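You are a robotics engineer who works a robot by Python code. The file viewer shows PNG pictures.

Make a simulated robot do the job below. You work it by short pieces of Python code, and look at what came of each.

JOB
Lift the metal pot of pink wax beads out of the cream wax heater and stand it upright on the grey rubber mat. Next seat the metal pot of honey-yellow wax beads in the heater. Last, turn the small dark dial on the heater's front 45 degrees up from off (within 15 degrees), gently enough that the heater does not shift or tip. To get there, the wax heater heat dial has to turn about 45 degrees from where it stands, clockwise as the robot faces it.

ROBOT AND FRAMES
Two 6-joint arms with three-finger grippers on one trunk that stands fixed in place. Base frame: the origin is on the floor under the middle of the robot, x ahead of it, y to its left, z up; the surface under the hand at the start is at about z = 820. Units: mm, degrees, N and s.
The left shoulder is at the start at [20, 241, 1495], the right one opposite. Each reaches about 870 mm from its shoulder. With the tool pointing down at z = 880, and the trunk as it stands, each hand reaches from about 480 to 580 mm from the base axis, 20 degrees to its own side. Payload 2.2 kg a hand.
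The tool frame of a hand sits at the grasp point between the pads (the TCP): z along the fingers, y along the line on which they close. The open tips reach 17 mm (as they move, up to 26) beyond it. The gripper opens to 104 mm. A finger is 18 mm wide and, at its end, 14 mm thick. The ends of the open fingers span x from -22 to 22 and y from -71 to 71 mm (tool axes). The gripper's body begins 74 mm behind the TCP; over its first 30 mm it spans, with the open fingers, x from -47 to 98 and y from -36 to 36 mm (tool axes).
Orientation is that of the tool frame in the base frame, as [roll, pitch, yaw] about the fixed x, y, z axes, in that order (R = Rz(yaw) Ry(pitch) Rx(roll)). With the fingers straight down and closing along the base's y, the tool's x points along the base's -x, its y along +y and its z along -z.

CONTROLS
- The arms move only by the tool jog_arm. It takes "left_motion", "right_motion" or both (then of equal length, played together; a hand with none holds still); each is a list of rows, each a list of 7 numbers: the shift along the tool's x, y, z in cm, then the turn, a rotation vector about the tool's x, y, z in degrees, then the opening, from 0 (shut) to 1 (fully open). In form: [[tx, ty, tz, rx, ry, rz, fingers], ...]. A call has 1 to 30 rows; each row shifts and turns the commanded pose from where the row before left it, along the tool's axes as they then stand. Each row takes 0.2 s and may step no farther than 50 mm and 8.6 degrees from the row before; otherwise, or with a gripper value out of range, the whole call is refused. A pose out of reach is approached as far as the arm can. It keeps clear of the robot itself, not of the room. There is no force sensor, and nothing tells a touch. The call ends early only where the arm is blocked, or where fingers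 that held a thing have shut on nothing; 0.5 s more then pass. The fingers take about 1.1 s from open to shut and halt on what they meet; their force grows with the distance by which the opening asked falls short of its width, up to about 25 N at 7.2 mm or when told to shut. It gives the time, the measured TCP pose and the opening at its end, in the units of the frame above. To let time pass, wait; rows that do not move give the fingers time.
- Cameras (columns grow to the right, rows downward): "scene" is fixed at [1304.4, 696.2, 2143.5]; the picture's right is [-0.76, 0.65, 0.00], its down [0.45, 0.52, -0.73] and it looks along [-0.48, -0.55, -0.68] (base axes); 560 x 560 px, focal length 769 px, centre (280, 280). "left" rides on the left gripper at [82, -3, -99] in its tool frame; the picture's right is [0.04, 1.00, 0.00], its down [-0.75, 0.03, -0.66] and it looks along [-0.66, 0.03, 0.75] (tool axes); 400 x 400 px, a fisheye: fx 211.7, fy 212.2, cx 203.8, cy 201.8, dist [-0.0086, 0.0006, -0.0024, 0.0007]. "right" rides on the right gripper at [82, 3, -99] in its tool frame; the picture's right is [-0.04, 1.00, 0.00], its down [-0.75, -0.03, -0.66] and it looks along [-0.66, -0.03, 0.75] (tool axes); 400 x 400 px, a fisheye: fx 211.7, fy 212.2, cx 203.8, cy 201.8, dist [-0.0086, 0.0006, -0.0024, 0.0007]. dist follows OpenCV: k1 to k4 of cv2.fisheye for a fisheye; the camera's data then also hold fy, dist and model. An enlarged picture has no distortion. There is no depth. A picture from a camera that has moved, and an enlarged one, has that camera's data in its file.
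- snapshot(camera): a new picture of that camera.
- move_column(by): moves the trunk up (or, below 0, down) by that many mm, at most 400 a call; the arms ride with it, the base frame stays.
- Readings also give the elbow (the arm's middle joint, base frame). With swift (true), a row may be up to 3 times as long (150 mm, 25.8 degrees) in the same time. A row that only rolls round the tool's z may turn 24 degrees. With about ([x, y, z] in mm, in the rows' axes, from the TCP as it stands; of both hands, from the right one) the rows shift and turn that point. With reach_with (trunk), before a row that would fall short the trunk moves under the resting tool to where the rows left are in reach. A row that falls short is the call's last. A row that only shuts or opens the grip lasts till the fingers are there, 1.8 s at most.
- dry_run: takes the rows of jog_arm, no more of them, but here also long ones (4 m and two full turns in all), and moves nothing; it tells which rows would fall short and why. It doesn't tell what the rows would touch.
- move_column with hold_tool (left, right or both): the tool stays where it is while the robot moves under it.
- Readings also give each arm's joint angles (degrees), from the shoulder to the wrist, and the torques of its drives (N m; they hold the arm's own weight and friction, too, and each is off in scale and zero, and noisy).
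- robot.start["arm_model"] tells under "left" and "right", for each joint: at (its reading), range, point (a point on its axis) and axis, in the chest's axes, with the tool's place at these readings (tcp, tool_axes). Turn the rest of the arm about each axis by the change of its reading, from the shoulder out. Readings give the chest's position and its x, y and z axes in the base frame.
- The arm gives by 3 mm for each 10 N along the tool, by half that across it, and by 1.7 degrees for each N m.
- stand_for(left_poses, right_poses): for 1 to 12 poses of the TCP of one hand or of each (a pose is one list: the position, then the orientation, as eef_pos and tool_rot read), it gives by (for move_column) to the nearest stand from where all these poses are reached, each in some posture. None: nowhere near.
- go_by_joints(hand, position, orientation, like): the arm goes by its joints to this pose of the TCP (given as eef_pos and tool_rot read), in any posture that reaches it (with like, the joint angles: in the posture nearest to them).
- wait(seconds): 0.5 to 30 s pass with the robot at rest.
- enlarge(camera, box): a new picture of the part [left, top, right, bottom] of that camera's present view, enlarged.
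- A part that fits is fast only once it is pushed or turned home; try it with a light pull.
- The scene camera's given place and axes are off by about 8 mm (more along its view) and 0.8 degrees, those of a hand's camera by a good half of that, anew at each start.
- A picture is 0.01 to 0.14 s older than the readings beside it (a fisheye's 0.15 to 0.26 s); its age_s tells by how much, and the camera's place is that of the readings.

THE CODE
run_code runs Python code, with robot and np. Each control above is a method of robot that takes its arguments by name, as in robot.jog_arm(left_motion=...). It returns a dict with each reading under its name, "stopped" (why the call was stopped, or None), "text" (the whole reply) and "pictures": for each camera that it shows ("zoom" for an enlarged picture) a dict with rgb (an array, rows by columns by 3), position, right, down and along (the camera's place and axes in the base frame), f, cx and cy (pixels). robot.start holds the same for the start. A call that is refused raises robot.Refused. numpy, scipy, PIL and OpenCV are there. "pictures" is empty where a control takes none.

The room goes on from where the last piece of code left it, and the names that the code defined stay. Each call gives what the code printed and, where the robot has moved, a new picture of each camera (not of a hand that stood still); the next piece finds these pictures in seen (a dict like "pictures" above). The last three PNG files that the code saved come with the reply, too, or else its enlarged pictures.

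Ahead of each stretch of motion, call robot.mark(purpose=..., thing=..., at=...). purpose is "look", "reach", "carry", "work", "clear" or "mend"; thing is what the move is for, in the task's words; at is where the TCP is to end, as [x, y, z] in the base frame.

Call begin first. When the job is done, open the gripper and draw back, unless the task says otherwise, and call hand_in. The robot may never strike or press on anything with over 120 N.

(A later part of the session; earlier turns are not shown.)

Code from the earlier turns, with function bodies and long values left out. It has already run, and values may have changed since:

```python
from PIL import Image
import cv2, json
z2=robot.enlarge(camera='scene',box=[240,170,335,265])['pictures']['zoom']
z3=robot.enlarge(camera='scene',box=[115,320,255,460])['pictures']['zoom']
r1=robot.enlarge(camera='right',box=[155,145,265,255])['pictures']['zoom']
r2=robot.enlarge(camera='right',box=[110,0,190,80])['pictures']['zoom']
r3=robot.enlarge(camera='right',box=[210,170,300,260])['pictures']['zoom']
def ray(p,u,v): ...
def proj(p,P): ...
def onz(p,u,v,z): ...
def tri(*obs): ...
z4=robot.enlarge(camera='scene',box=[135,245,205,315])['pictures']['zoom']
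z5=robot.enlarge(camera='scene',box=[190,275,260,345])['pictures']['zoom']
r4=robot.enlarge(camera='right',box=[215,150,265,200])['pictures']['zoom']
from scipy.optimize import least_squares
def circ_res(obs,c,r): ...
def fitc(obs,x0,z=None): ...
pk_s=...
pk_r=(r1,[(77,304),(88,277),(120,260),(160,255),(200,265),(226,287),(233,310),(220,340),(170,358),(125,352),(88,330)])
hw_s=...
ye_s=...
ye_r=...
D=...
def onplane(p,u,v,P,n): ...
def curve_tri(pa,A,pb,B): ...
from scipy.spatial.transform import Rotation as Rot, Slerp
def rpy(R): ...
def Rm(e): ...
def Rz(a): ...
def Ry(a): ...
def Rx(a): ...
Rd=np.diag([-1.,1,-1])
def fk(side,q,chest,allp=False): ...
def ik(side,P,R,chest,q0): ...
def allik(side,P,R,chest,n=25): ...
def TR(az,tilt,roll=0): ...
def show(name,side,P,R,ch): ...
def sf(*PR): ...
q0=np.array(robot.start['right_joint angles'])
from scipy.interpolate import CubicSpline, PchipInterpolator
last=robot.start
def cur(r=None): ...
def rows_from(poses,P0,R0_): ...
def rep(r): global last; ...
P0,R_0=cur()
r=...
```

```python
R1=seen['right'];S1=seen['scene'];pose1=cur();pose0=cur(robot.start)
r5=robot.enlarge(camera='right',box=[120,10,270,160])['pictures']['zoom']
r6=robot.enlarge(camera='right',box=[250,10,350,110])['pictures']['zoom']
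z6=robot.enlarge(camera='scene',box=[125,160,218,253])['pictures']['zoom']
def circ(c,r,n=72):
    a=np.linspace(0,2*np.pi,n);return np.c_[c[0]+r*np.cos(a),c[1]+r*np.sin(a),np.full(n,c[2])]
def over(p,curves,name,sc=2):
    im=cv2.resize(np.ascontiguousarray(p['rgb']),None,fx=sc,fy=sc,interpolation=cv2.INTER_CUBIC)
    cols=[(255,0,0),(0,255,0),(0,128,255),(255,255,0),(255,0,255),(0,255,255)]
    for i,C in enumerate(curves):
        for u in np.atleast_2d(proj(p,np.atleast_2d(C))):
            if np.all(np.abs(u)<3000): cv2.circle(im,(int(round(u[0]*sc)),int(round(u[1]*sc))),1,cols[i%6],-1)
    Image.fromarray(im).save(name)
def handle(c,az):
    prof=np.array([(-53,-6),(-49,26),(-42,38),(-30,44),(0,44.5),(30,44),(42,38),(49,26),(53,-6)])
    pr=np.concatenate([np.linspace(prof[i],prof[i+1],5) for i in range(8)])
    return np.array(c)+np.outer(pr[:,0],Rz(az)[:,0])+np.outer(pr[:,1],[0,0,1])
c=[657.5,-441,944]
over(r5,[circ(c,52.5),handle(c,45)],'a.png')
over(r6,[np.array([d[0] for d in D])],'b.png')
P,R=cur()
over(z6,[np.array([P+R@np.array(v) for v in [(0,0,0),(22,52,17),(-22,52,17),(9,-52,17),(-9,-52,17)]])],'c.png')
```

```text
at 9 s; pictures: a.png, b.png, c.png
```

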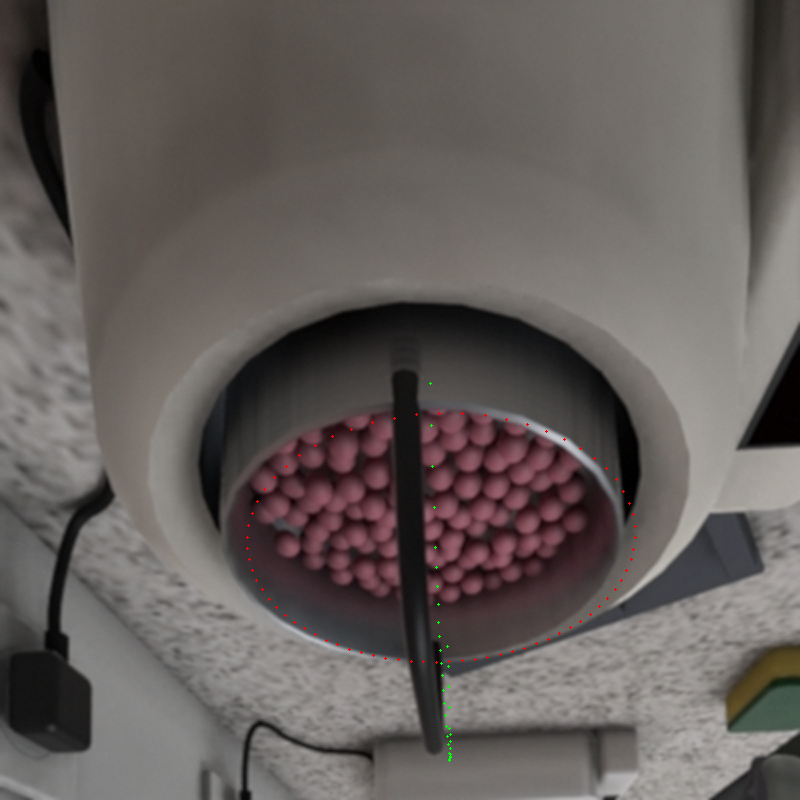

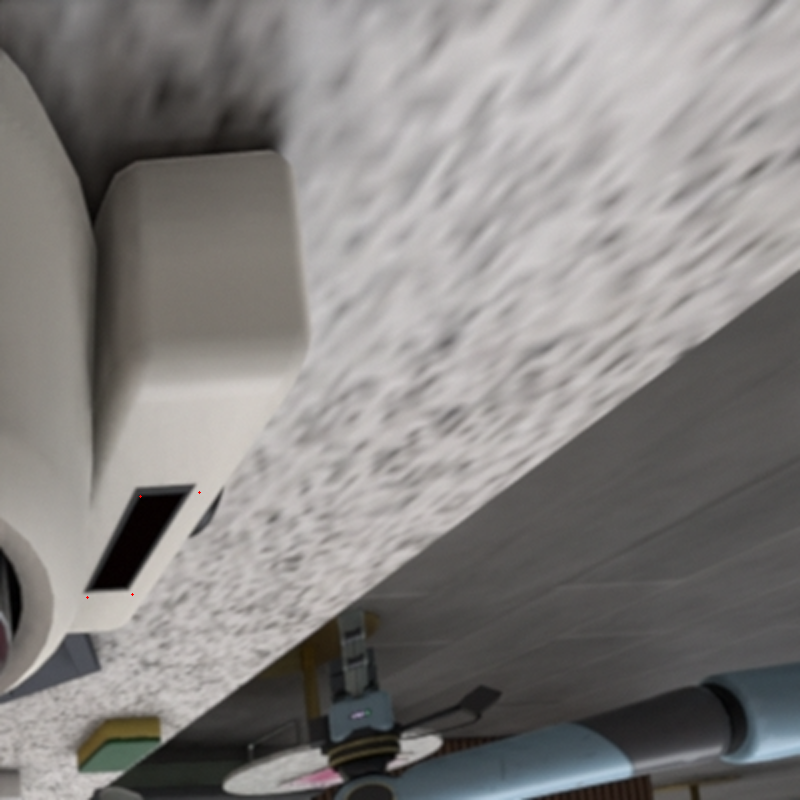

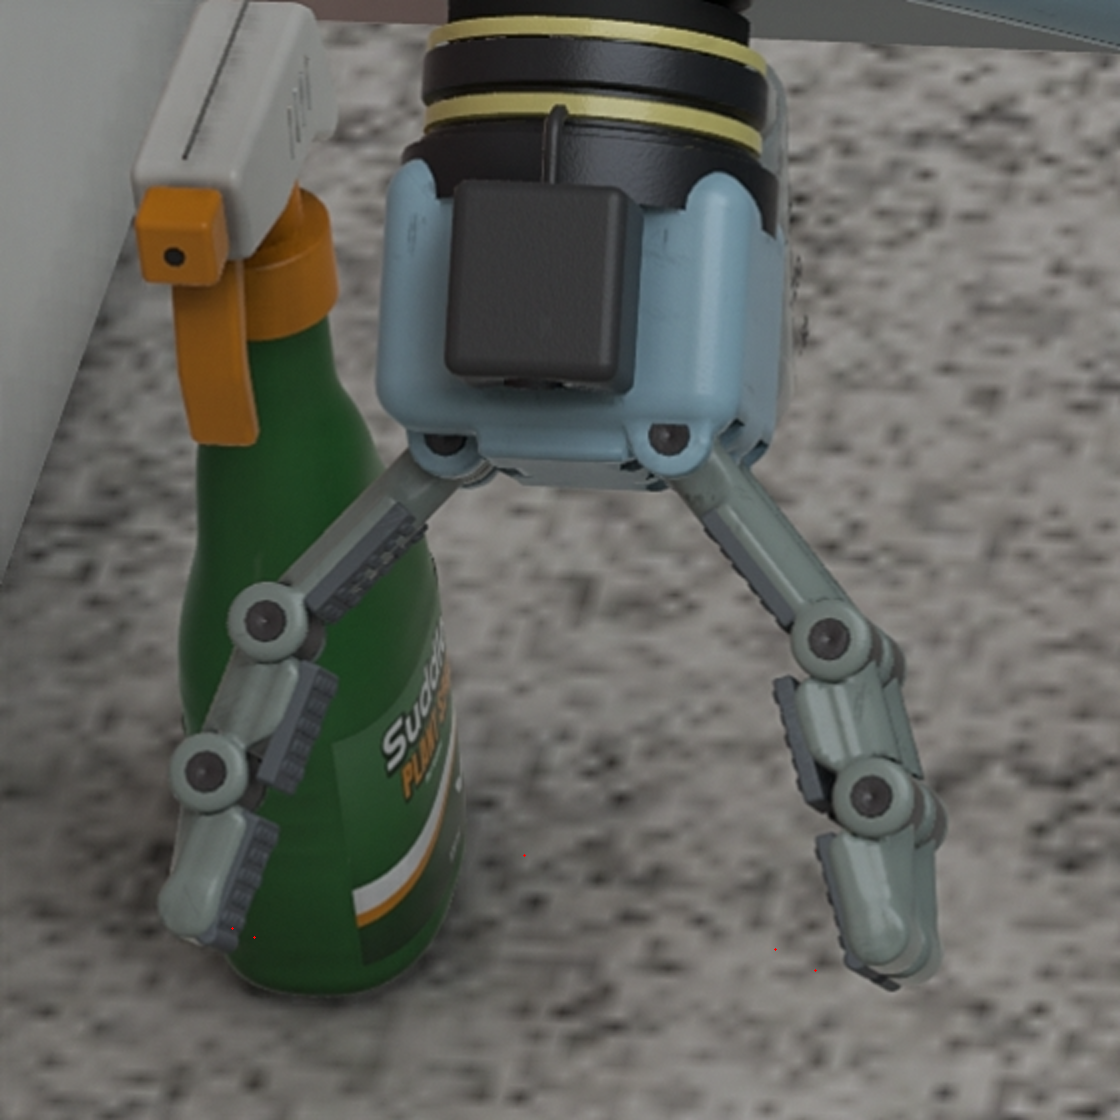

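```python
f1=robot.enlarge(camera='right',box=[55,165,155,265])['pictures']['zoom']
f2=robot.enlarge(camera='right',box=[255,142,355,242])['pictures']['zoom']
over(f1,[],'a.png');over(f2,[],'b.png')
```

```text
at 9 s; pictures: a.png, b.png
```

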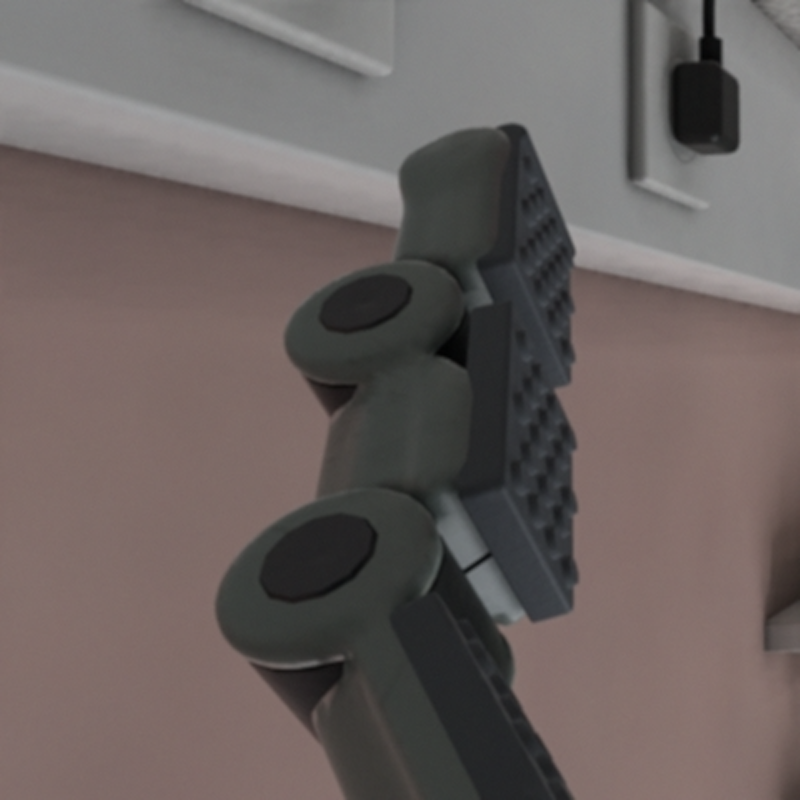

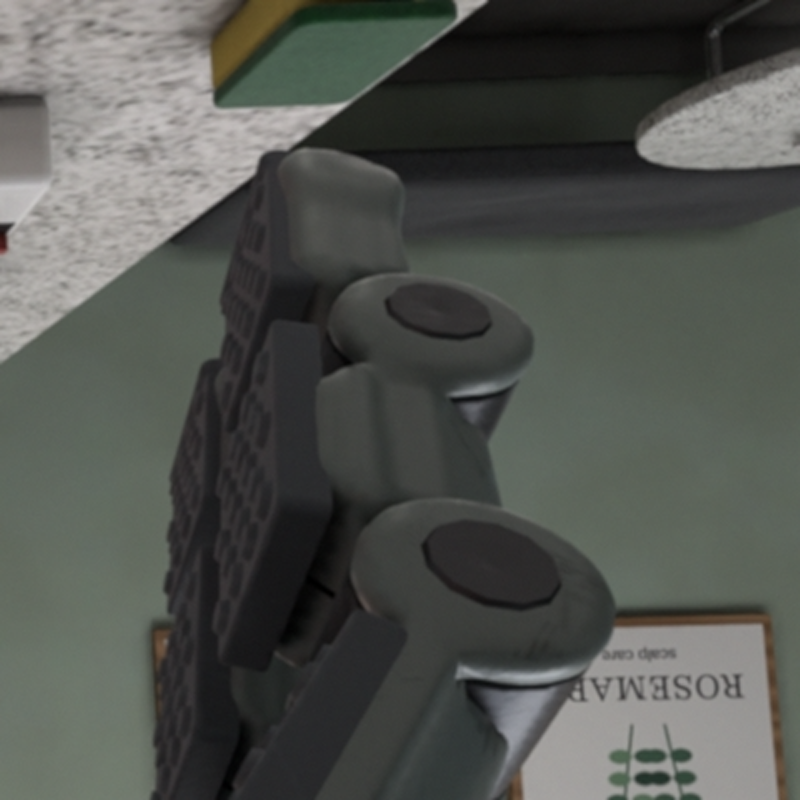

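```python
def is_scene(p): return p['position'][2]>2000
def corr(p,x):
    C=np.c_[p['right'],p['down'],p['along']]; q=dict(p)
    q['position']=p['position']+C@x[:3]; C=C@cv2.Rodrigues(np.radians(x[3:6]))[0]
    q['right'],q['down'],q['along']=C.T; return q
h=lambda *a:tuple(v/2 for v in a)
PTS={ 'd0':[(z5,195,121),(r4,39,309),(r6,*h(137,488))],'d1':[(z5,270,124),(r4,89,268),(r6,*h(197,484))],
'd2':[(z5,249,243),(r4,191,350),(r6,*h(129,590))],'d3':[(z5,172,239),(r4,142,388),(r6,*h(83,592))],
'ma':[(z3,49,276),(r3,100,303)],'mb':[(z3,133,439),(r3,237,319),(r5,*h(452,676))],'mc':[(z3,423,128),(r3,186,101)],
'md':[(z3,518,278),(r5,*h(765,572)),(r6,*h(101,670))],
'red':[(z5,336,154),(r4,87,162)],'grn':[(z5,339,206),(r4,81,126)]}
RIMS={'pink':[pk_s,pk_r,(r5,[h(*a) for a in [(221,530),(235,480),(280,440),(345,413),(440,405),(510,416),(570,447),(610,490),(623,540),(606,595),(560,632),(490,656),(370,656),(300,634),(245,590)]])],'yel':[ye_s,ye_r]}
FJ=[(z6,pose1,0,-1,-1,h(264,621)),(z6,pose1,1,-1,-1,h(205,772)),(z6,pose1,0,1,-1,h(829,638)),(z6,pose1,1,1,-1,h(870,797)),
    (f1,pose1,0,-1,1,h(318,557)),(f1,pose1,1,-1,1,h(365,303)),(f2,pose1,0,1,1,h(491,564)),(f2,pose1,1,1,1,h(438,310))]
PLANE=[]
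def ba():
    names=list(PTS);rn=list(RIMS)
    x0=np.r_[np.zeros(12),53,-42,62,-14,9.5,820,np.concatenate([tri(*PTS[n])[0] for n in names]),np.concatenate([RIM0[n] for n in rn])]
    def res(x):
        cache={}
        def C(p):
            if id(p) not in cache: cache[id(p)]=corr(p,x[:6] if is_scene(p) else x[6:12])
            return cache[id(p)]
        def e(p,X,uv):
            q=C(p);o,d=ray(q,*uv);v=X-o;dist=np.linalg.norm(v);return np.cross(v,d)/(0.5 if is_scene(p) else 0.4+dist*0.0015)
        out=[x[:3]/[5,5,8],x[3:6]/.5,x[6:9]/2.8,x[9:12]/.3,[(x[16]-9.5)/.7,(x[17]-820)/4]]
        for p,(P,R),j,sy,sx,uv in FJ:
            X=P+R@np.array([sx*(x[16]+(13 if sy>0 else 0)),sy*x[12+2*j],x[13+2*j]]);out.append(e(p,X,uv))
        for i,n in enumerate(names):
            X=x[18+3*i:21+3*i]
            for p,u,v in PTS[n]: out.append(e(p,X,(u,v)))
            if n[0]=='m': out.append([(X[2]-x[17]-2)/1])
        k=18+3*len(names)
        for i,n in enumerate(rn):
            y=x[k+4*i:k+4*i+4]; out.append(circ_res([(C(p),a) for p,a in RIMS[n]],y[:3],y[3])/1.2)
        for pa,ua,pb,ub in PLANE:
            out.append((onz(C(pa),*ua,x[17])-onz(C(pb),*ub,x[17]))[:2]/2.5)
        return np.concatenate(out)
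    s=least_squares(res,x0);x=s.x;sd=np.sqrt(np.diag(np.linalg.inv(s.jac.T@s.jac)))
    with np.printoptions(precision=2):
        print('rms',np.std(s.fun),'\nscene',x[:6],sd[:6],'\nhand',x[6:12],sd[6:12],'\nfing',x[12:18],sd[12:18])
    for i,n in enumerate(names): print(n,x[18+3*i:21+3*i],sd[18+3*i:21+3*i])
    k=18+3*len(names)
    for i,n in enumerate(rn): print(n,x[k+4*i:k+4*i+4],sd[k+4*i:k+4*i+4])
    return x
RIM0={'pink':[657,-441,944,52],'yel':[245,-502,898,52]}
XB=ba()
def K(p): return corr(p,XB[:6] if is_scene(p) else XB[6:12])
```

```text
rms 0.5564717729790228 
scene [-2.9   5.75 -3.97  0.2  -0.03 -0.02] [4.14 4.1  5.29 0.13 0.13 0.12] 
hand [ 2.36 -1.82  2.81 -0.02 -0.2  -0.11] [0.45 1.25 1.07 0.13 0.14 0.11] 
fing [ 53.95 -40.79  63.4  -12.03   9.11 817.85] [0.36 1.4  0.38 1.41 0.61 1.55]
d0 [ 572.8 -391.8  893.1] [0.9 1.  1.4]
d1 [ 557.  -376.3  893.2] [0.9 1.  1.4]
d2 [ 591.9 -341.3  892.8] [0.8 1.1 1.4]
d3 [ 607.7 -357.1  892.8] [0.8 1.1 1.4]
ma [ 864.1 -330.2  819.8] [1.2 1.8 1.7]
mb [ 890.  -209.5  819.7] [1.1 1.8 1.6]
mc [ 643.  -282.7  819.6] [1.  1.4 1.6]
md [ 671.  -161.2  820.2] [0.9 1.5 1.5]
red [ 534.5 -375.5  867.3] [1.  1.2 1.7]
grn [ 534.4 -375.7  845.4] [1.  1.2 1.8]
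pink [ 659.  -443.   943.5   53.1] [0.8 1.  1.2 0.2]
yel [ 249.2 -498.8  903.3   52.5] [1.3 1.  2.  0.3]
at 9 s; pictures: none, as the robot has not moved
```

```python
cp=np.array([659,-443,943.5]);cy=np.array([249.2,-498.8,903.3])
over(K(r5),[circ(cp,53),handle(cp,45)],'a.png')
over(K(z4),[circ(cp,53),handle(cp,45)],'b.png')
over(K(z2),[circ(cy,52.5),handle(cy,-26.4),circ([*cy[:2],820],50)],'c.png')
n=Rz(45)[:,1]
for q in [(96,258),(98,300),(104,320),(120,338),(150,355),(180,372),(196,377),(206,365),(209,338)]: 
    X=onplane(K(r1),*q,cp,n);print(q,Rz(45).T@(X-cp))
n=Rz(-26.4)[:,1]
for q in [(168,265),(176,215),(190,190),(215,175),(280,164),(340,155),(365,159),(382,178),(394,226)]: 
    X=onplane(K(z2),*q,cy,n);print(q,Rz(-26.4).T@(X-cy),proj(K(r2),X))
```

```text
(96, 258) [-53.6   0.  -13.7]
(98, 300) [-48.3   0.   20.2]
(104, 320) [-42.1   0.   33. ]
(120, 338) [-28.6   0.   39.8]
(150, 355) [-3.6  0.  39.8]
(180, 372) [22.7 -0.  39.9]
(196, 377) [37.3  0.  36.6]
(206, 365) [47.3  0.  21.8]
(209, 338) [51.3  0.  -3.9]
(168, 265) [52.5 -0.  -5.5] [222.8 349.3]
(176, 215) [48.6 -0.  21.5] [212.9 345.6]
(190, 190) [42.2 -0.  34. ] [209.  335.3]
(215, 175) [30.9  0.  40.1] [209.3 314. ]
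(280, 164) [ 1.5 -0.  40.6] [218.1 251.5]
(340, 155) [-25.8   0.   40.4] [228.  184.5]
(365, 159) [-37.3   0.   36.1] [234.6 155.4]
(382, 178) [-45.3  -0.   24.1] [243.6 139.9]
(394, 226) [-51.5  -0.   -3.8] [257.6 139.1]
at 9 s; pictures: a.png, b.png, c.png
```

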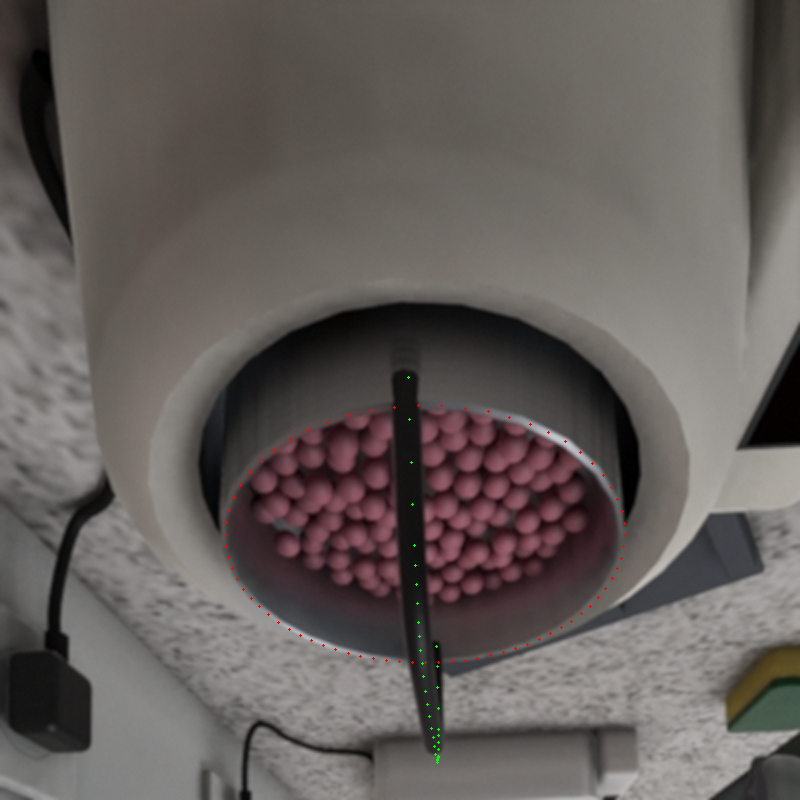

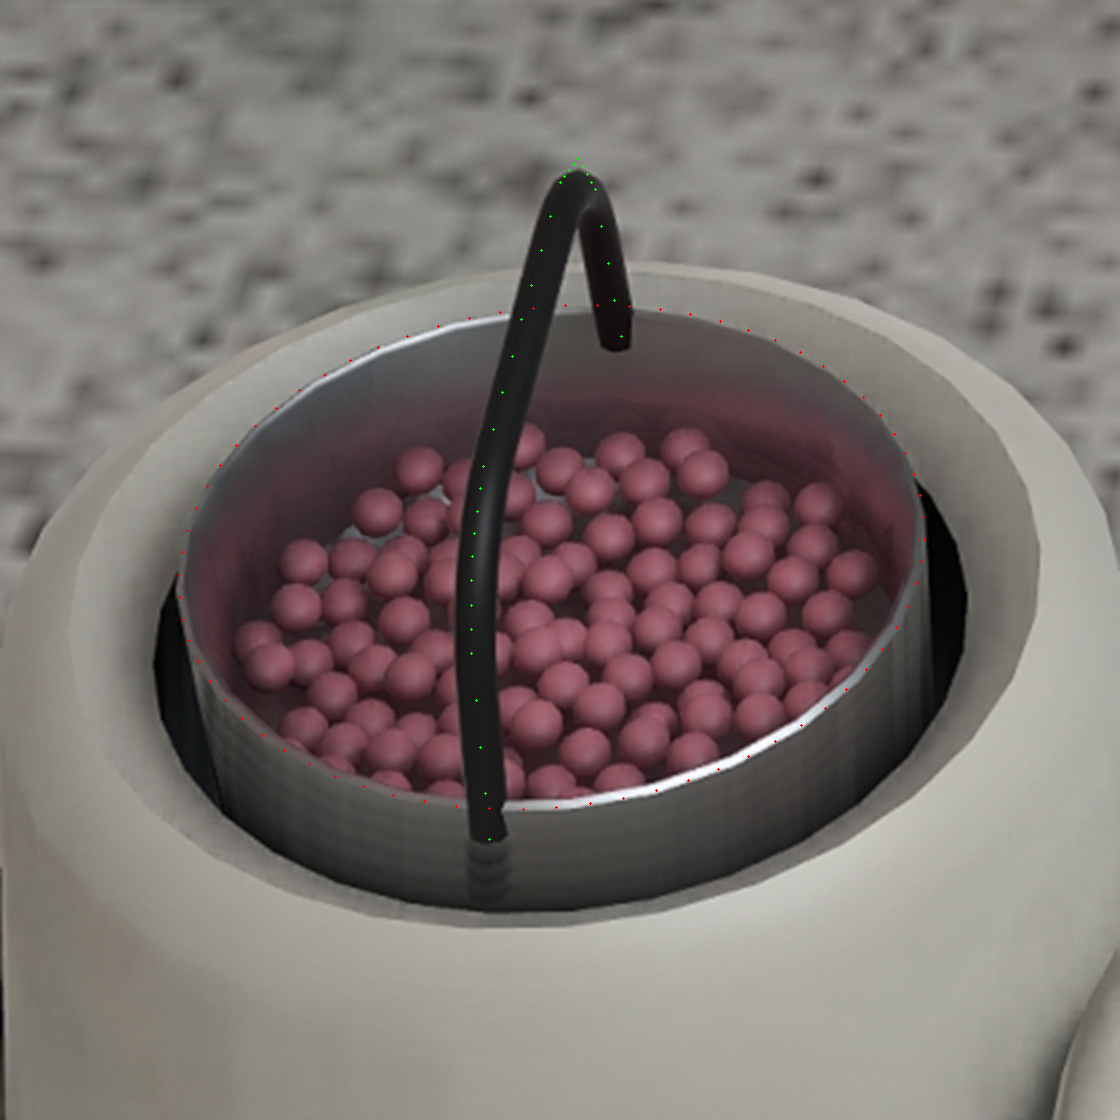

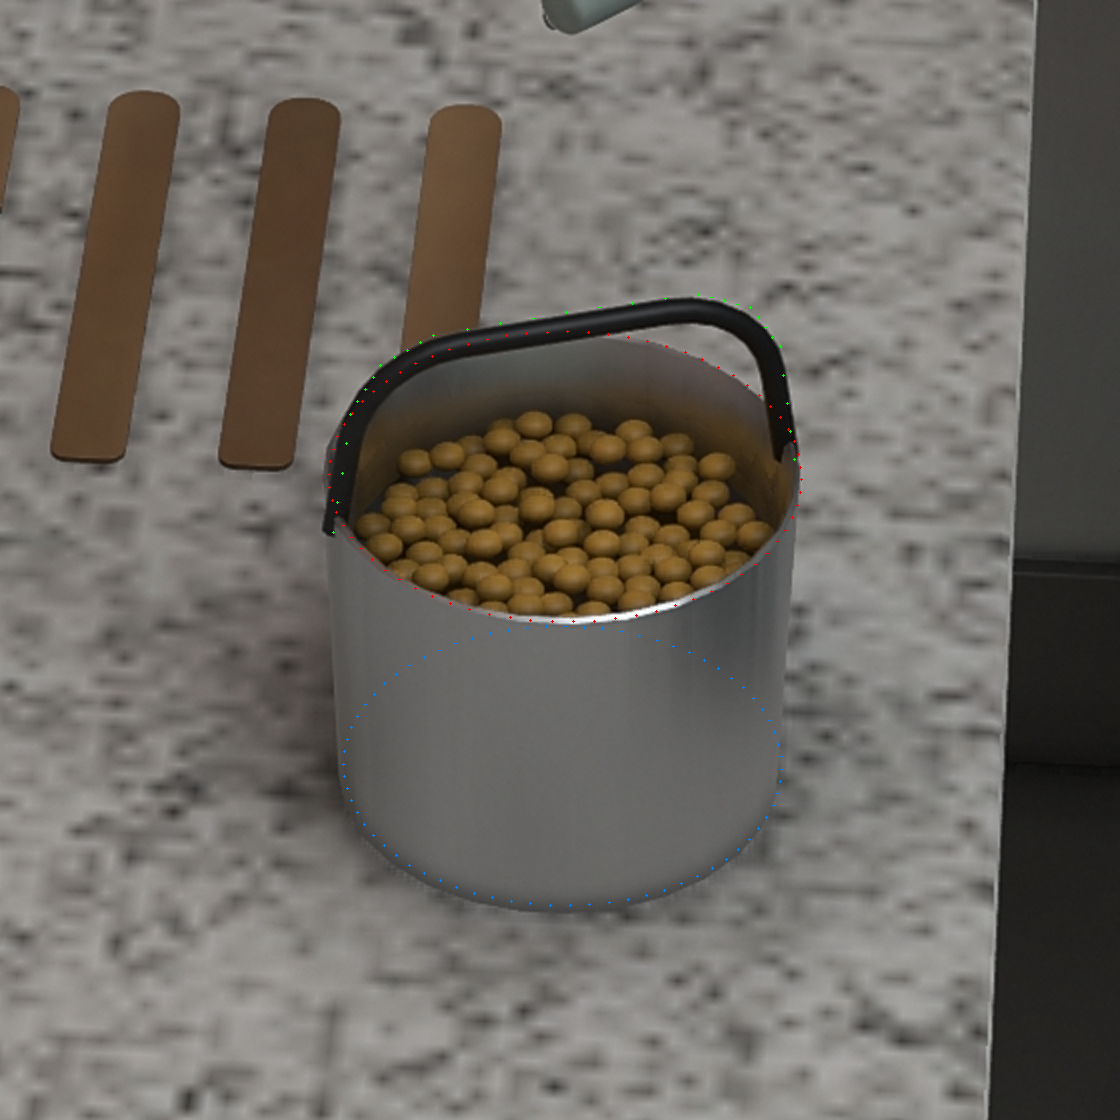

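```python
def path(wps,n,start=None,g0=None,wrot=2.5,gfun=None):
    """smooth path through waypoints (P,R,g) in n rows"""
    P,R=start or cur()
    g0=last['right_opening']/104 if g0 is None else g0
    Ps=np.array([P]+[np.array(w[0],float) for w in wps]);Rs=Rot.from_matrix([R]+[w[1] for w in wps]);gs=[min(g0,1)]+[w[2] for w in wps]
    d=np.hypot(np.linalg.norm(np.diff(Ps,axis=0),axis=1),wrot*np.degrees((Rs[:-1].inv()*Rs[1:]).magnitude()))+1e-3
    s=np.r_[0,np.cumsum(d)];sp=PchipInterpolator(s,Ps);sl=Slerp(s,Rs)
    t=np.arange(1,n+1)/n;u=np.clip((1-np.cos(np.pi*t))/2*s[-1],0,s[-1])
    return [(sp(a),sl(a).as_matrix(),float(np.interp(a,s,gs)) if gfun is None else gfun(i)) for i,a in enumerate(u)]
def check(rows):
    a=np.array(rows);m=(np.linalg.norm(a[:,:3],axis=1).max()*10,np.linalg.norm(a[:,3:6],axis=1).max());print('max step',np.round(m,1),len(rows));return m
def go(poses,dry=False,start=None):
    rows=rows_from(poses,*(start or cur()));check(rows)
    t=robot.dry_run(right_motion=rows)['text']
    if dry or 'fall short:' in t: print(t);return None
    r=robot.jog_arm(right_motion=rows);rep(r)
    print('err',cur()[0]-poses[-1][0]);return r
Rg=TR(45,45,0);bar=np.array([659,-443,984.]);Pg=bar-12*Rg[:,2]
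robot.mark(purpose='reach',thing='metal pot of pink wax beads',at=Pg.tolist())
r=go(path([(Pg,Rg,0.25)],7))
z7=robot.enlarge(camera='scene',box=[125,205,218,298])['pictures']['zoom']
r7=robot.enlarge(camera='right',box=[130,100,270,240])['pictures']['zoom']
```

```text
max step [15.  0.] 7
{'stopped': None, 'time_s': 10.5, 'right_eef_pos': [653.3, -448.1, 993.3], 'right_tool_rot': [-179.8, 45.1, -134.7], 'right_opening': 26.5, 'right_joint angles': [51.7, 35.9, 0.0, 58.7, 64.1, -88.2, -57.1], 'right_joint torques': [19.67, 8.81, 0.06, 7.84, 1.05, 0.66, 0.05], 'chest position': [14.4, -0.9, 1215.2]}
err [0.3 0.9 0.8]
at 10 s; pictures: scene, right, 066_zoom.png, 067_zoom.png
```

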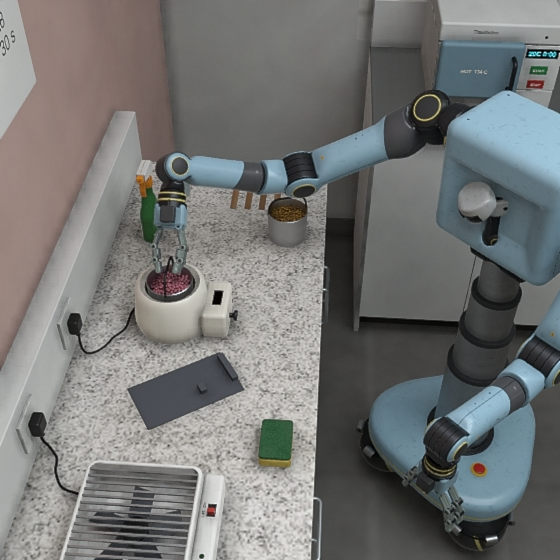

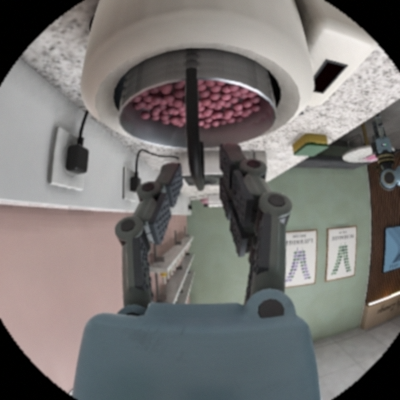

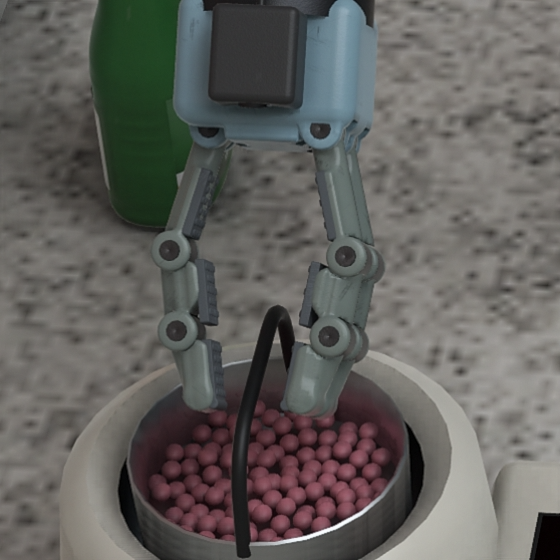

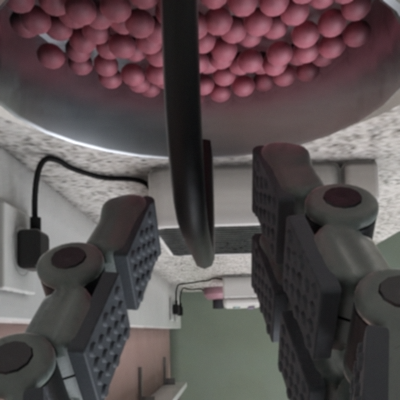

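```python
pose2=cur();R2=seen['right']
def intool(p,pose,u,v,x):
    P,R=pose;X=onplane(K(p),u,v,P+R[:,0]*x,R[:,0]);return R.T@(X-P)
print('tips',intool(r7,pose2,152,197,9),intool(r7,pose2,254,148,22),intool(z7,pose2,222,409,-9),intool(z7,pose2,281,405,-22))
print('padbase',intool(r7,pose2,127,252,9),intool(r7,pose2,275,177,22))
print('J2',intool(r7,pose2,68,257,9.2),intool(r7,pose2,342,197,22.2),intool(z7,pose2,177,331,-9.2),intool(z7,pose2,329,336,-22.2))
print('J1',intool(z7,pose2,170,250,-9.2),intool(z7,pose2,346,256,-22.2))
print('J0',intool(z7,pose2,208,130,-9.2),intool(z7,pose2,320,129,-22.2))
_fk=fk
def fk(side,q,chest,allp=False):
    if isinstance(chest,tuple):
        c,A=chest;p,R,pts=_fk(side,q,np.zeros(3),True)
        return (A@p+c,A@R,[A@a+c for a in pts]) if allp else (A@p+c,A@R)
    return _fk(side,q,chest,allp)
def CH(): return (np.array(last['chest position']),np.array(last['chest axes']).T)
print(fk('right',last['right_joint angles'],CH())[0],cur()[0])
def G(barpos,R,d=19): return np.array(barpos,float)-d*R[:,2]
RA=TR(-45,45,-90);print(RA*100, (Rz(45)@Rx(-45)@Rd)*100)
for t in (35,40,45):
    RA=TR(-45,t,-90);RM=TR(0,t,-90)
    print(t,ik('right',G(bar,RA),RA,CH(),last['right_joint angles']),ik('right',G(bar+[0,0,100],RA),RA,CH(),last['right_joint angles']),ik('right',G([808,-255,945],RM),RM,CH(),[60,0,0,40,0,-50,-90]))
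for t in (15,25,35):
    RY=TR(-116.4,t,-90);RH=TR(-30,t,-90)
    for c in (CH(),np.array([5,0,1320.]),np.array([1,0,1400.])):
        print(t,ik('right',G([249,-499,944],RY),RY,c,[0,40,0,110,-30,-80,0]),ik('right',G([249,-499,1000],RY),RY,c,[0,40,0,110,-30,-80,0]),ik('right',G(bar,RH),RH,c,[50,10,0,60,0,-80,-70]))
```

```text
tips [  9.  -12.8  26.3] [22.  13.6 25.7] [ -9.  -10.9  27.9] [-22.   13.6  25.9]
padbase [  9.  -16.4   2.4] [22.  17.5 11. ]
J2 [  9.2 -29.6   0.9] [22.2 30.5  1.3] [ -9.2 -29.4  -0.3] [-22.2  30.   -0.4]
J1 [ -9.2 -33.8 -30.3] [-22.2  34.7 -30.3]
J0 [ -9.2 -22.1 -75.8] [-22.2  22.4 -76.8]
[ 653.3 -448.7  993.5] [ 653.3 -448.1  993.3]
[[-70.7 -50.   50. ]
 [-70.7  50.  -50. ]
 [ -0.  -70.7 -70.7]] [[-70.7 -50.   50. ]
 [-70.7  50.  -50. ]
 [  0.  -70.7 -70.7]]
35 (array([ 49.3,  14.6,   0. ,  80.4, -10.3, -98.7, -57.3]), np.float64(6.12222357532858e-13)) (array([  60.3,   14.5,    0. ,   79.9,  -11.9, -108.1,  -62. ]), np.float64(4.582862941503293e-13)) (array([ 68.7,   1.2,   0. ,  35.9,   1.1, -66.5, -91.1]), np.float64(3.26540580689313e-13))
40 (array([ 46.2,  13.7,   0. ,  84. , -13.7, -95.3, -56.9]), np.float64(4.687428401686771e-13)) (array([  57.1,   13.7,    0. ,   84.2,  -14.9, -105.1,  -62.1]), np.float64(1.1368683772161603e-13)) (array([ 62.8,   1.3,   0. ,  45.4,   1.3, -65.2, -91. ]), np.float64(3.17726237602879e-12))
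45 (array([ 43.3,  12.7,   0. ,  87. , -17.4, -91.5, -56.4]), np.float64(5.934627159212227e-13)) (array([  54.1,   12.8,    0. ,   87.9,  -18. , -101.6,  -62.1]), np.float64(6.55550286107359e-13)) (array([ 58.2,   1.3,   0. ,  52. ,   1.5, -62.2, -90.9]), np.float64(4.831690603168681e-13))
15 (array([  -9. ,   90. ,    0. ,  128.2,   77.1, -102.9,   65.6]), np.float64(42.15174039669219)) (array([   2.7,   90. ,    0. ,  128.7,   84.4, -112.5,   64.6]), np.float64(45.67682955444434)) (array([  61.4,   19.2,    0. ,   61.5,    6.4, -106.6,  -72.6]), np.float64(7.454944493817948e-13))
15 (array([-31. ,  90. ,   0. , 123.4,  65.3, -81.1,  66.1]), np.float64(14.111099214409942)) (array([-21. ,  90. ,   0. , 125.7,  71.4, -92.7,  65.1]), np.float64(28.865081124334605)) (array([ 52.5,  18. ,   0. ,  52.9,   6.5, -92.3, -72. ]), np.float64(0.00038801725712407035))
15 (array([-24.2,  62.2,   0. , 116.1,  45.5, -91.1,  50.5]), np.float64(1.7053025658242404e-13)) (array([-34.6,  90. ,   0. , 121.9,  63.2, -75.6,  66.1]), np.float64(3.9711444698444267)) (array([ 51.9,  16.5,   0. ,  39.9,   5.6, -78.6, -72.3]), np.float64(6.226884551155832e-13))
25 (array([ -10.9,   90. ,    0. ,  131.7,   72.1, -106.7,   68.8]), np.float64(18.01616224583352)) (array([   0.1,   90.8,    0. ,  132.5,   79.8, -115. ,   67.6]), np.float64(22.569966184077167)) (array([  53.5,   19.5,    0. ,   74.6,    5.1, -102.5,  -70.5]), np.float64(2.3047886012038014e-12))
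25 (array([ -18.4,   66.7,    0. ,  125.2,   47.1, -108.7,   56.4]), np.float64(1.8664474043828095e-11)) (array([-22.5,  90. ,   0. , 129.1,  66.2, -96.9,  68.7]), np.float64(4.4591981102787)) (array([ 43.7,  18. ,   0. ,  66.8,   4.6, -88.1, -69.1]), np.float64(4.823324033076557e-13))
25 (array([ -16.1,   46.5,    0. ,  115.4,   25.6, -109. ,   41.1]), np.float64(4.721768995590352e-13)) (array([ -16.5,   58.2,    0. ,  122.1,   38.9, -111.3,   50.1]), np.float64(1.1368683772161603e-13)) (array([ 41.6,  16.4,   0. ,  56.3,   3.3, -75.5, -68.6]), np.float64(6.12222357532858e-13))
35 (array([-23.7, 110.2,   0. , 133.5,  76.4, -91.7,  78.6]), np.float64(1.302446348448666e-13)) (array([   4.2,   -4.8,    0. ,  144. ,  -79.5, -115. ,  -37. ]), np.float64(123.14858778754045)) (array([ 46.3,  19.5,   0. ,  84.6,   2.5, -96.2, -68.5]), np.float64(3.770565843246231e-13))
35 (array([ -18.1,   61.2,    0. ,  126.3,   37. , -115. ,   52.4]), np.float64(21.78874857353612)) (array([ -16.5,   74.8,    0. ,  130.9,   52.6, -115. ,   62.1]), np.float64(16.786003765081098)) (array([ 36.4,  17.7,   0. ,  76.3,   0.9, -81.2, -66.4]), np.float64(2.231420970291597e-12))
35 (array([ -13.2,   35.9,    0. ,  113.7,    5.8, -115. ,   31.4]), np.float64(8.887580914351048)) (array([ -17. ,   53.5,    0. ,  123. ,   28.1, -115. ,   45.9]), np.float64(22.700130229565076)) (array([ 33.9,  15.8,   0. ,  66.1,  -1. , -68.7, -65.1]), np.float64(3.26540580689313e-13))
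at 10 s; pictures: none, as the robot has not moved
```

```python
TP=38
ss=(1-np.cos(np.pi*np.arange(1,12)/11))/2
poses=[]
for s in ss:
    R=Rz(45)@Rx(-TP*s)@Ry(-45*(1-s))@Rd
    poses.append((G(bar,R,12+6*s),R,0.25))
poses[-1]=(poses[-1][0],poses[-1][1],0.15)
poses.append((poses[-1][0],poses[-1][1],0.0))
robot.mark(purpose='reach',thing='metal pot of pink wax beads',at=poses[-1][0].tolist())
r=go(poses)
z8=robot.enlarge(camera='scene',box=[130,220,223,313])['pictures']['zoom']
r8=robot.enlarge(camera='right',box=[110,70,290,250])['pictures']['zoom']
```

```text
max step [2.3 8.4] 12
{'stopped': None, 'time_s': 13.5, 'right_eef_pos': [652.6, -434.6, 997.5], 'right_tool_rot': [-142.1, -0.2, -135.1], 'right_opening': 5.3, 'right_joint angles': [47.7, 13.9, 0.0, 82.0, -12.7, -96.5, -57.1], 'right_joint torques': [20.66, 3.58, 0.1, 7.67, -0.39, 0.78, -0.01], 'chest position': [14.3, -0.8, 1215.2]}
err [ 1.4  0.6 -0.7]
at 14 s; pictures: scene, right, 071_zoom.png, 072_zoom.png
```

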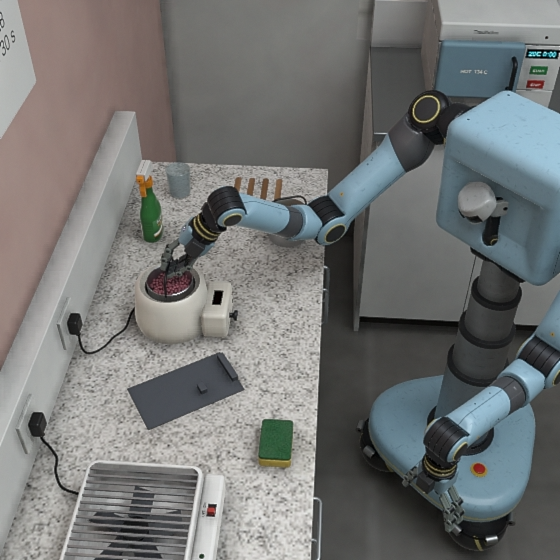

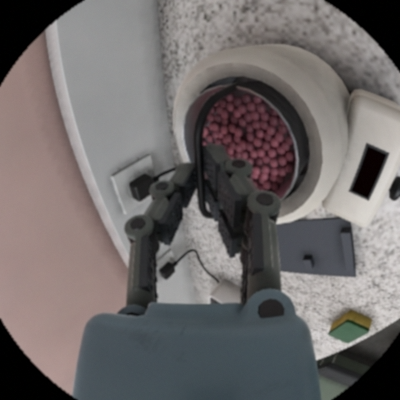

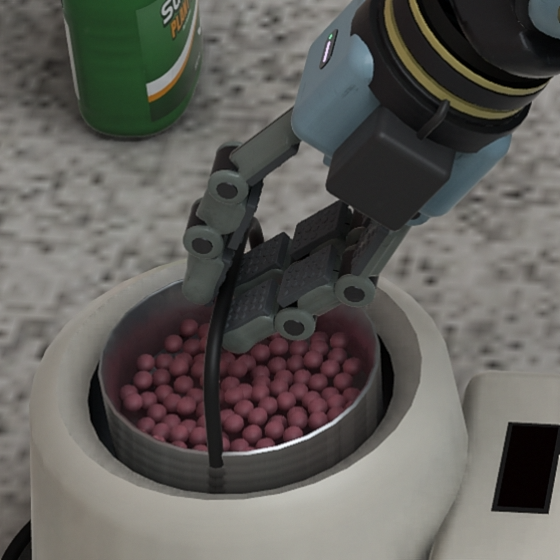

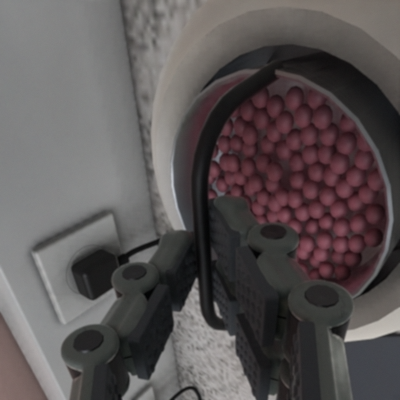

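```python
pose3=cur();R3=seen['right']
def H(P,R): T=np.eye(4);T[:3,:3]=R;T[:3,3]=P;return T
Tc=H([622,-476,1045],TR(45,45,0))@np.linalg.inv(H(*pose1))@H(Pg,Rg)@np.linalg.inv(H(*pose2))@H(*poses[-1][:2])
cmd=(Tc[:3,3],Tc[:3,:3]);print(cmd[0],rpy(cmd[1]))
r9=robot.enlarge(camera='right',box=[170,50,340,220])['pictures']['zoom']
r10=robot.enlarge(camera='right',box=[270,130,400,290])['pictures']['zoom']
def handle(c,az):
    prof=np.array([(-52.5,-6),(-48,21),(-42,34),(-30,40),(0,40.5),(30,40),(42,34),(48,21),(52.5,-6)])
    pr=np.concatenate([np.linspace(prof[i],prof[i+1],5) for i in range(8)])
    return np.array(c)+np.outer(pr[:,0],Rz(az)[:,0])+np.outer(pr[:,1],[0,0,1])
over(K(r9),[circ(cp,53),handle(cp,45)],'a.png')
over(K(r10),[XB[18:42].reshape(-1,3)],'b.png')
lip=[(K(z4),hw_s[1]),(K(r5),[h(*a) for a in [(148,480),(165,410),(215,348),(290,303),(400,279),(500,286),(590,322),(660,385),(690,465),(683,535),(170,560)]])]
well=[(K(z4),[h(*a) for a in [(153,660),(180,760),(270,848),(400,898),(520,911),(680,888),(830,812),(935,700),(967,600),(950,530)]]),(K(r5),[h(*a) for a in [(200,470),(215,405),(262,352),(330,316),(410,301),(495,308),(570,342),(620,395),(640,460)]])]
print('lip',fitc(lip,[659,-443,930,69]),'well',fitc(well,[659,-443,920,58]))
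```

```text
[ 652.  -435.2  997.8] [-142.1   -0.2 -135.1]
lip (array([ 658.1, -443.2,  936.2,   69.1]), np.float64(1.245979225207945)) well (array([ 658.9, -444.1,  927.9,   58.1]), np.float64(0.36643103712308445))
at 14 s; pictures: a.png, b.png
```

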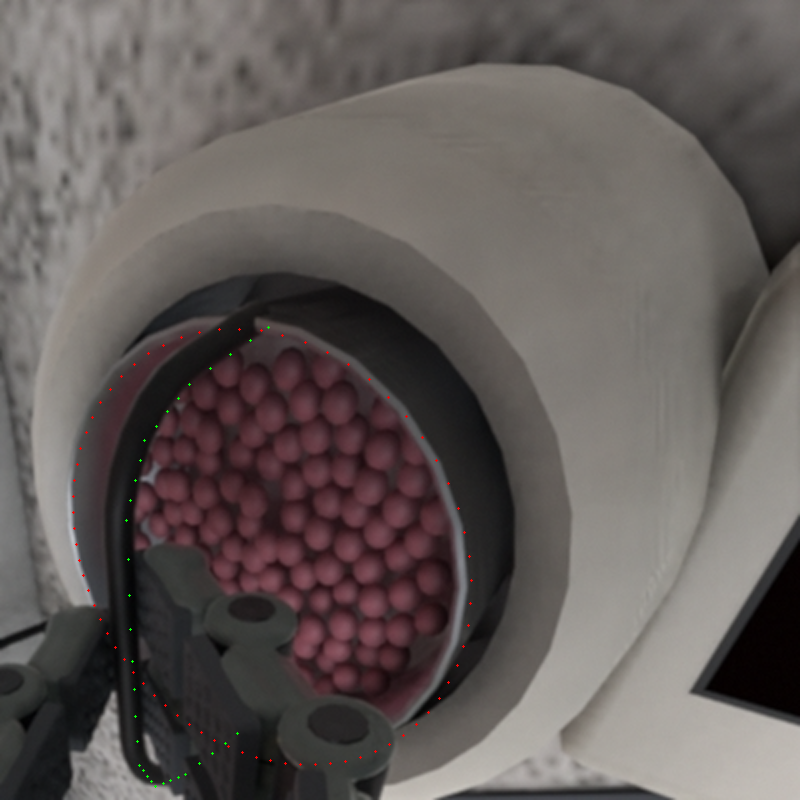

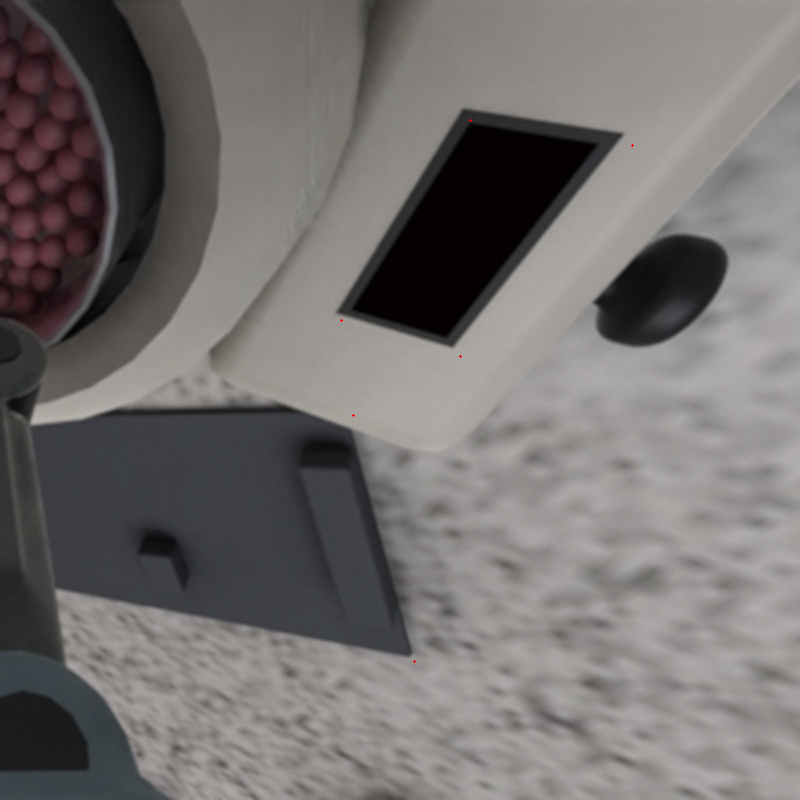

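```python
PTS['d0'].append((r10,*h(463,108)));PTS['d1'].append((r10,*h(626,133)));PTS['d2'].append((r10,*h(453,346)));PTS['d3'].append((r10,*h(336,313)));PTS['md'].append((r10,*h(411,656)))
PTS['d3'].append((r9,*h(690,692)))
RIMS['well']=[(z4,well[0][1]),(r5,well[1][1]),(r9,[h(*a) for a in [(150,320),(210,283),(275,272),(345,285),(415,330),(470,395),(505,470),(515,540),(506,610),(475,675)]])];RIM0['well']=[659,-444,928,58]
XB=ba()
def go(poses,dry=False):
    global cmd
    rows=rows_from(poses,*cmd);check(rows)
    t=robot.dry_run(right_motion=rows)['text']
    if dry or 'fall short:' in t: print(t);return None
    r=robot.jog_arm(right_motion=rows);rep(r)
    cmd=(np.array(poses[-1][0]),poses[-1][1]) if r['stopped'] is None else cur()
    print('err',cur()[0]-poses[-1][0]);return r
Pl=cmd[0]+[0,0,102]
robot.mark(purpose='carry',thing='metal pot of pink wax beads',at=Pl.tolist())
r=go(path([(Pl,cmd[1],0)],9,start=cmd,g0=0))
z9=robot.enlarge(camera='scene',box=[110,195,230,315])['pictures']['zoom']
r11=robot.enlarge(camera='right',box=[170,50,340,220])['pictures']['zoom']
```

```text
rms 0.539810125366539 
scene [-2.64  5.82 -2.98  0.25 -0.05  0.13] [3.94 4.06 4.89 0.13 0.12 0.09] 
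hand [ 2.72 -0.16  1.41  0.1  -0.39 -0.15] [0.39 0.59 0.63 0.08 0.09 0.09] 
fing [ 53.93 -42.8   63.39 -14.03   8.98 818.7 ] [0.35 0.54 0.37 0.55 0.58 1.29]
d0 [ 572.2 -393.2  894.3] [0.6 0.6 1. ]
d1 [ 556.5 -377.6  894.4] [0.6 0.6 1. ]
d2 [ 591.5 -342.8  894. ] [0.6 0.7 1. ]
d3 [ 607.2 -358.5  894.1] [0.5 0.6 1. ]
ma [ 863.4 -332.6  820.7] [0.9 1.2 1.5]
mb [ 889.4 -211.8  820.5] [0.9 1.2 1.4]
mc [ 642.5 -284.5  820.5] [0.8 1.  1.4]
md [ 670.9 -163.   821. ] [0.7 1.  1.2]
red [ 534.1 -376.7  868.7] [0.8 1.  1.3]
grn [ 534.  -377.   846.7] [0.8 1.  1.4]
pink [ 658.3 -444.4  944.9   53.1] [0.5 0.6 0.7 0.2]
yel [ 248.4 -499.8  904.2   52.6] [1.1 0.9 1.5 0.3]
well [ 658.3 -445.3  929.5   58.1] [0.5 0.6 0.9 0.4]
max step [17.7  0. ] 9
{'stopped': None, 'time_s': 15.7, 'right_eef_pos': [652.6, -434.4, 1099.1], 'right_tool_rot': [-142.2, -0.4, -135.2], 'right_opening': 5.3, 'right_joint angles': [58.9, 14.0, 0.0, 81.7, -14.0, -106.3, -62.3], 'right_joint torques': [24.27, 3.31, 0.1, 8.79, -0.76, 1.52, 0.05], 'chest position': [14.9, -0.5, 1214.5]}
err [ 0.6  0.8 -0.7]
at 16 s; pictures: scene, right, 078_zoom.png, 079_zoom.png
```

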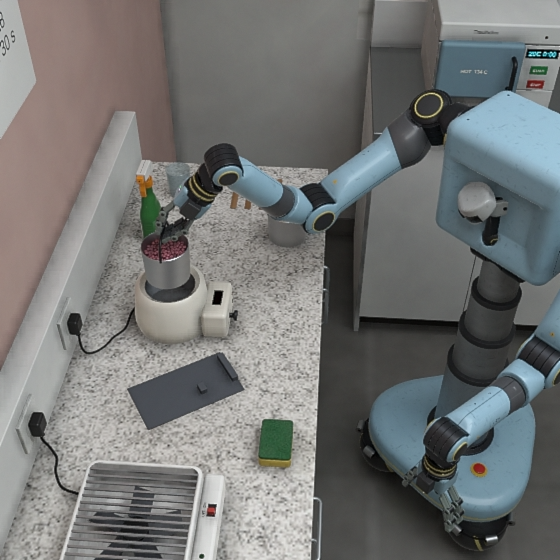

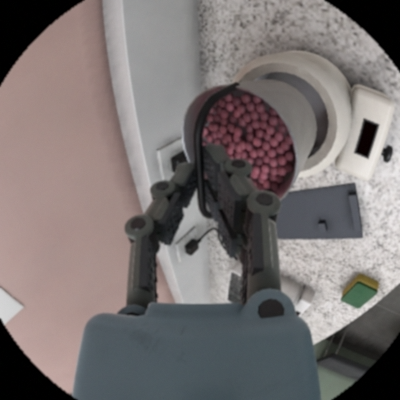

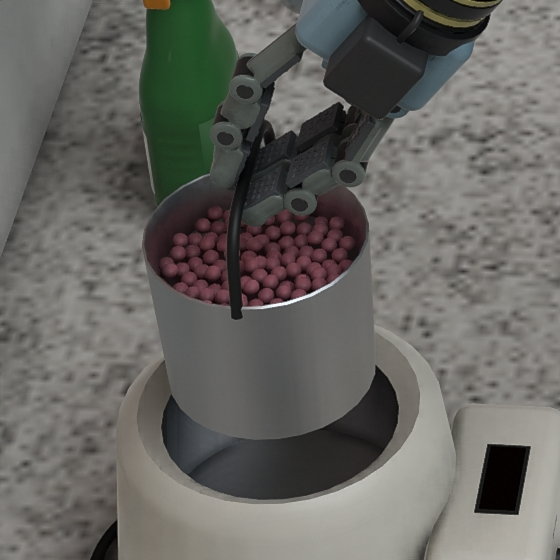

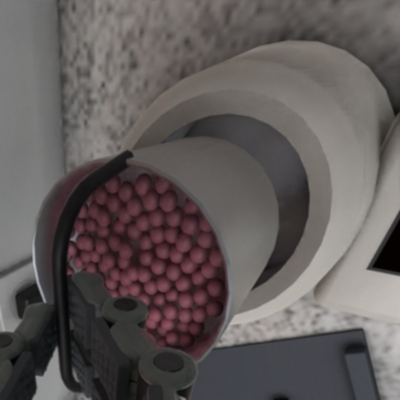

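```python
pose4=cur()
r12=robot.enlarge(camera='right',box=[275,80,400,245])['pictures']['zoom']
M={n:XB[18+3*i:21+3*i] for i,n in enumerate(PTS)}
u=(M['ma']+M['mb']-M['mc']-M['md']);u[2]=0;u/=np.linalg.norm(u)
far=(M['ma']+M['mb'])/2
blk=[onz(K(z3),*q,821) for q in ((346,297),(329,266))]
free=min((far-b)@u for b in blk);ctr=far-u*free/2;print('free',free,'centre',ctr)
off=np.array([658.3,-444.4,859.4])-pose3[0]   # pot base centre from TCP
dyaw=38
RM=Rz(dyaw)@cmd[1];PM=np.r_[ctr[:2],821]-Rz(dyaw)@off;print(PM)
P0=cmd[0]
def mid(s,z): return np.r_[(P0+(PM-P0)*s)[:2],z]
wps=[(mid(.35,P0[2]+3),Rz(dyaw*.35)@cmd[1],0),(mid(.7,P0[2]-8),Rz(dyaw*.7)@cmd[1],0),(mid(.95,1035),Rz(dyaw*.95)@cmd[1],0),(PM+[0,0,16],RM,0)]
robot.mark(purpose='carry',thing='metal pot of pink wax beads',at=PM.tolist())
r=go(path(wps,20,start=cmd,g0=0))
z10=robot.enlarge(camera='scene',box=[100,320,220,440])['pictures']['zoom']
r13=robot.enlarge(camera='right',box=[170,40,370,240])['pictures']['zoom']
b=cur()[0]+Rz(dyaw)@off
over(K(z10),[circ(b+[0,0,85.5],53),circ(b,51),circ([*b[:2],821],51)],'a.png')
over(K(r13),[circ(b+[0,0,85.5],53),circ(b,51),circ([*b[:2],821],51)],'b.png')
```

```text
free 136.44381517318462 centre [ 809.8 -257.5  820.6]
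[ 799.3 -253.3  959.1]
max step [24.9  3.8] 20
{'stopped': None, 'time_s': 20.1, 'right_eef_pos': [798.8, -253.5, 975.0], 'right_tool_rot': [-142.2, -0.4, -96.9], 'right_opening': 4.8, 'right_joint angles': [67.2, -0.4, 0.0, 40.6, -5.3, -67.3, -82.5], 'right_joint torques': [29.46, 0.38, 0.31, 11.08, -0.08, 1.77, -0.06], 'chest position': [14.9, -0.4, 1214.5]}
err [-0.5 -0.2 -0.1]
at 20 s; pictures: scene, right, a.png, b.png
```

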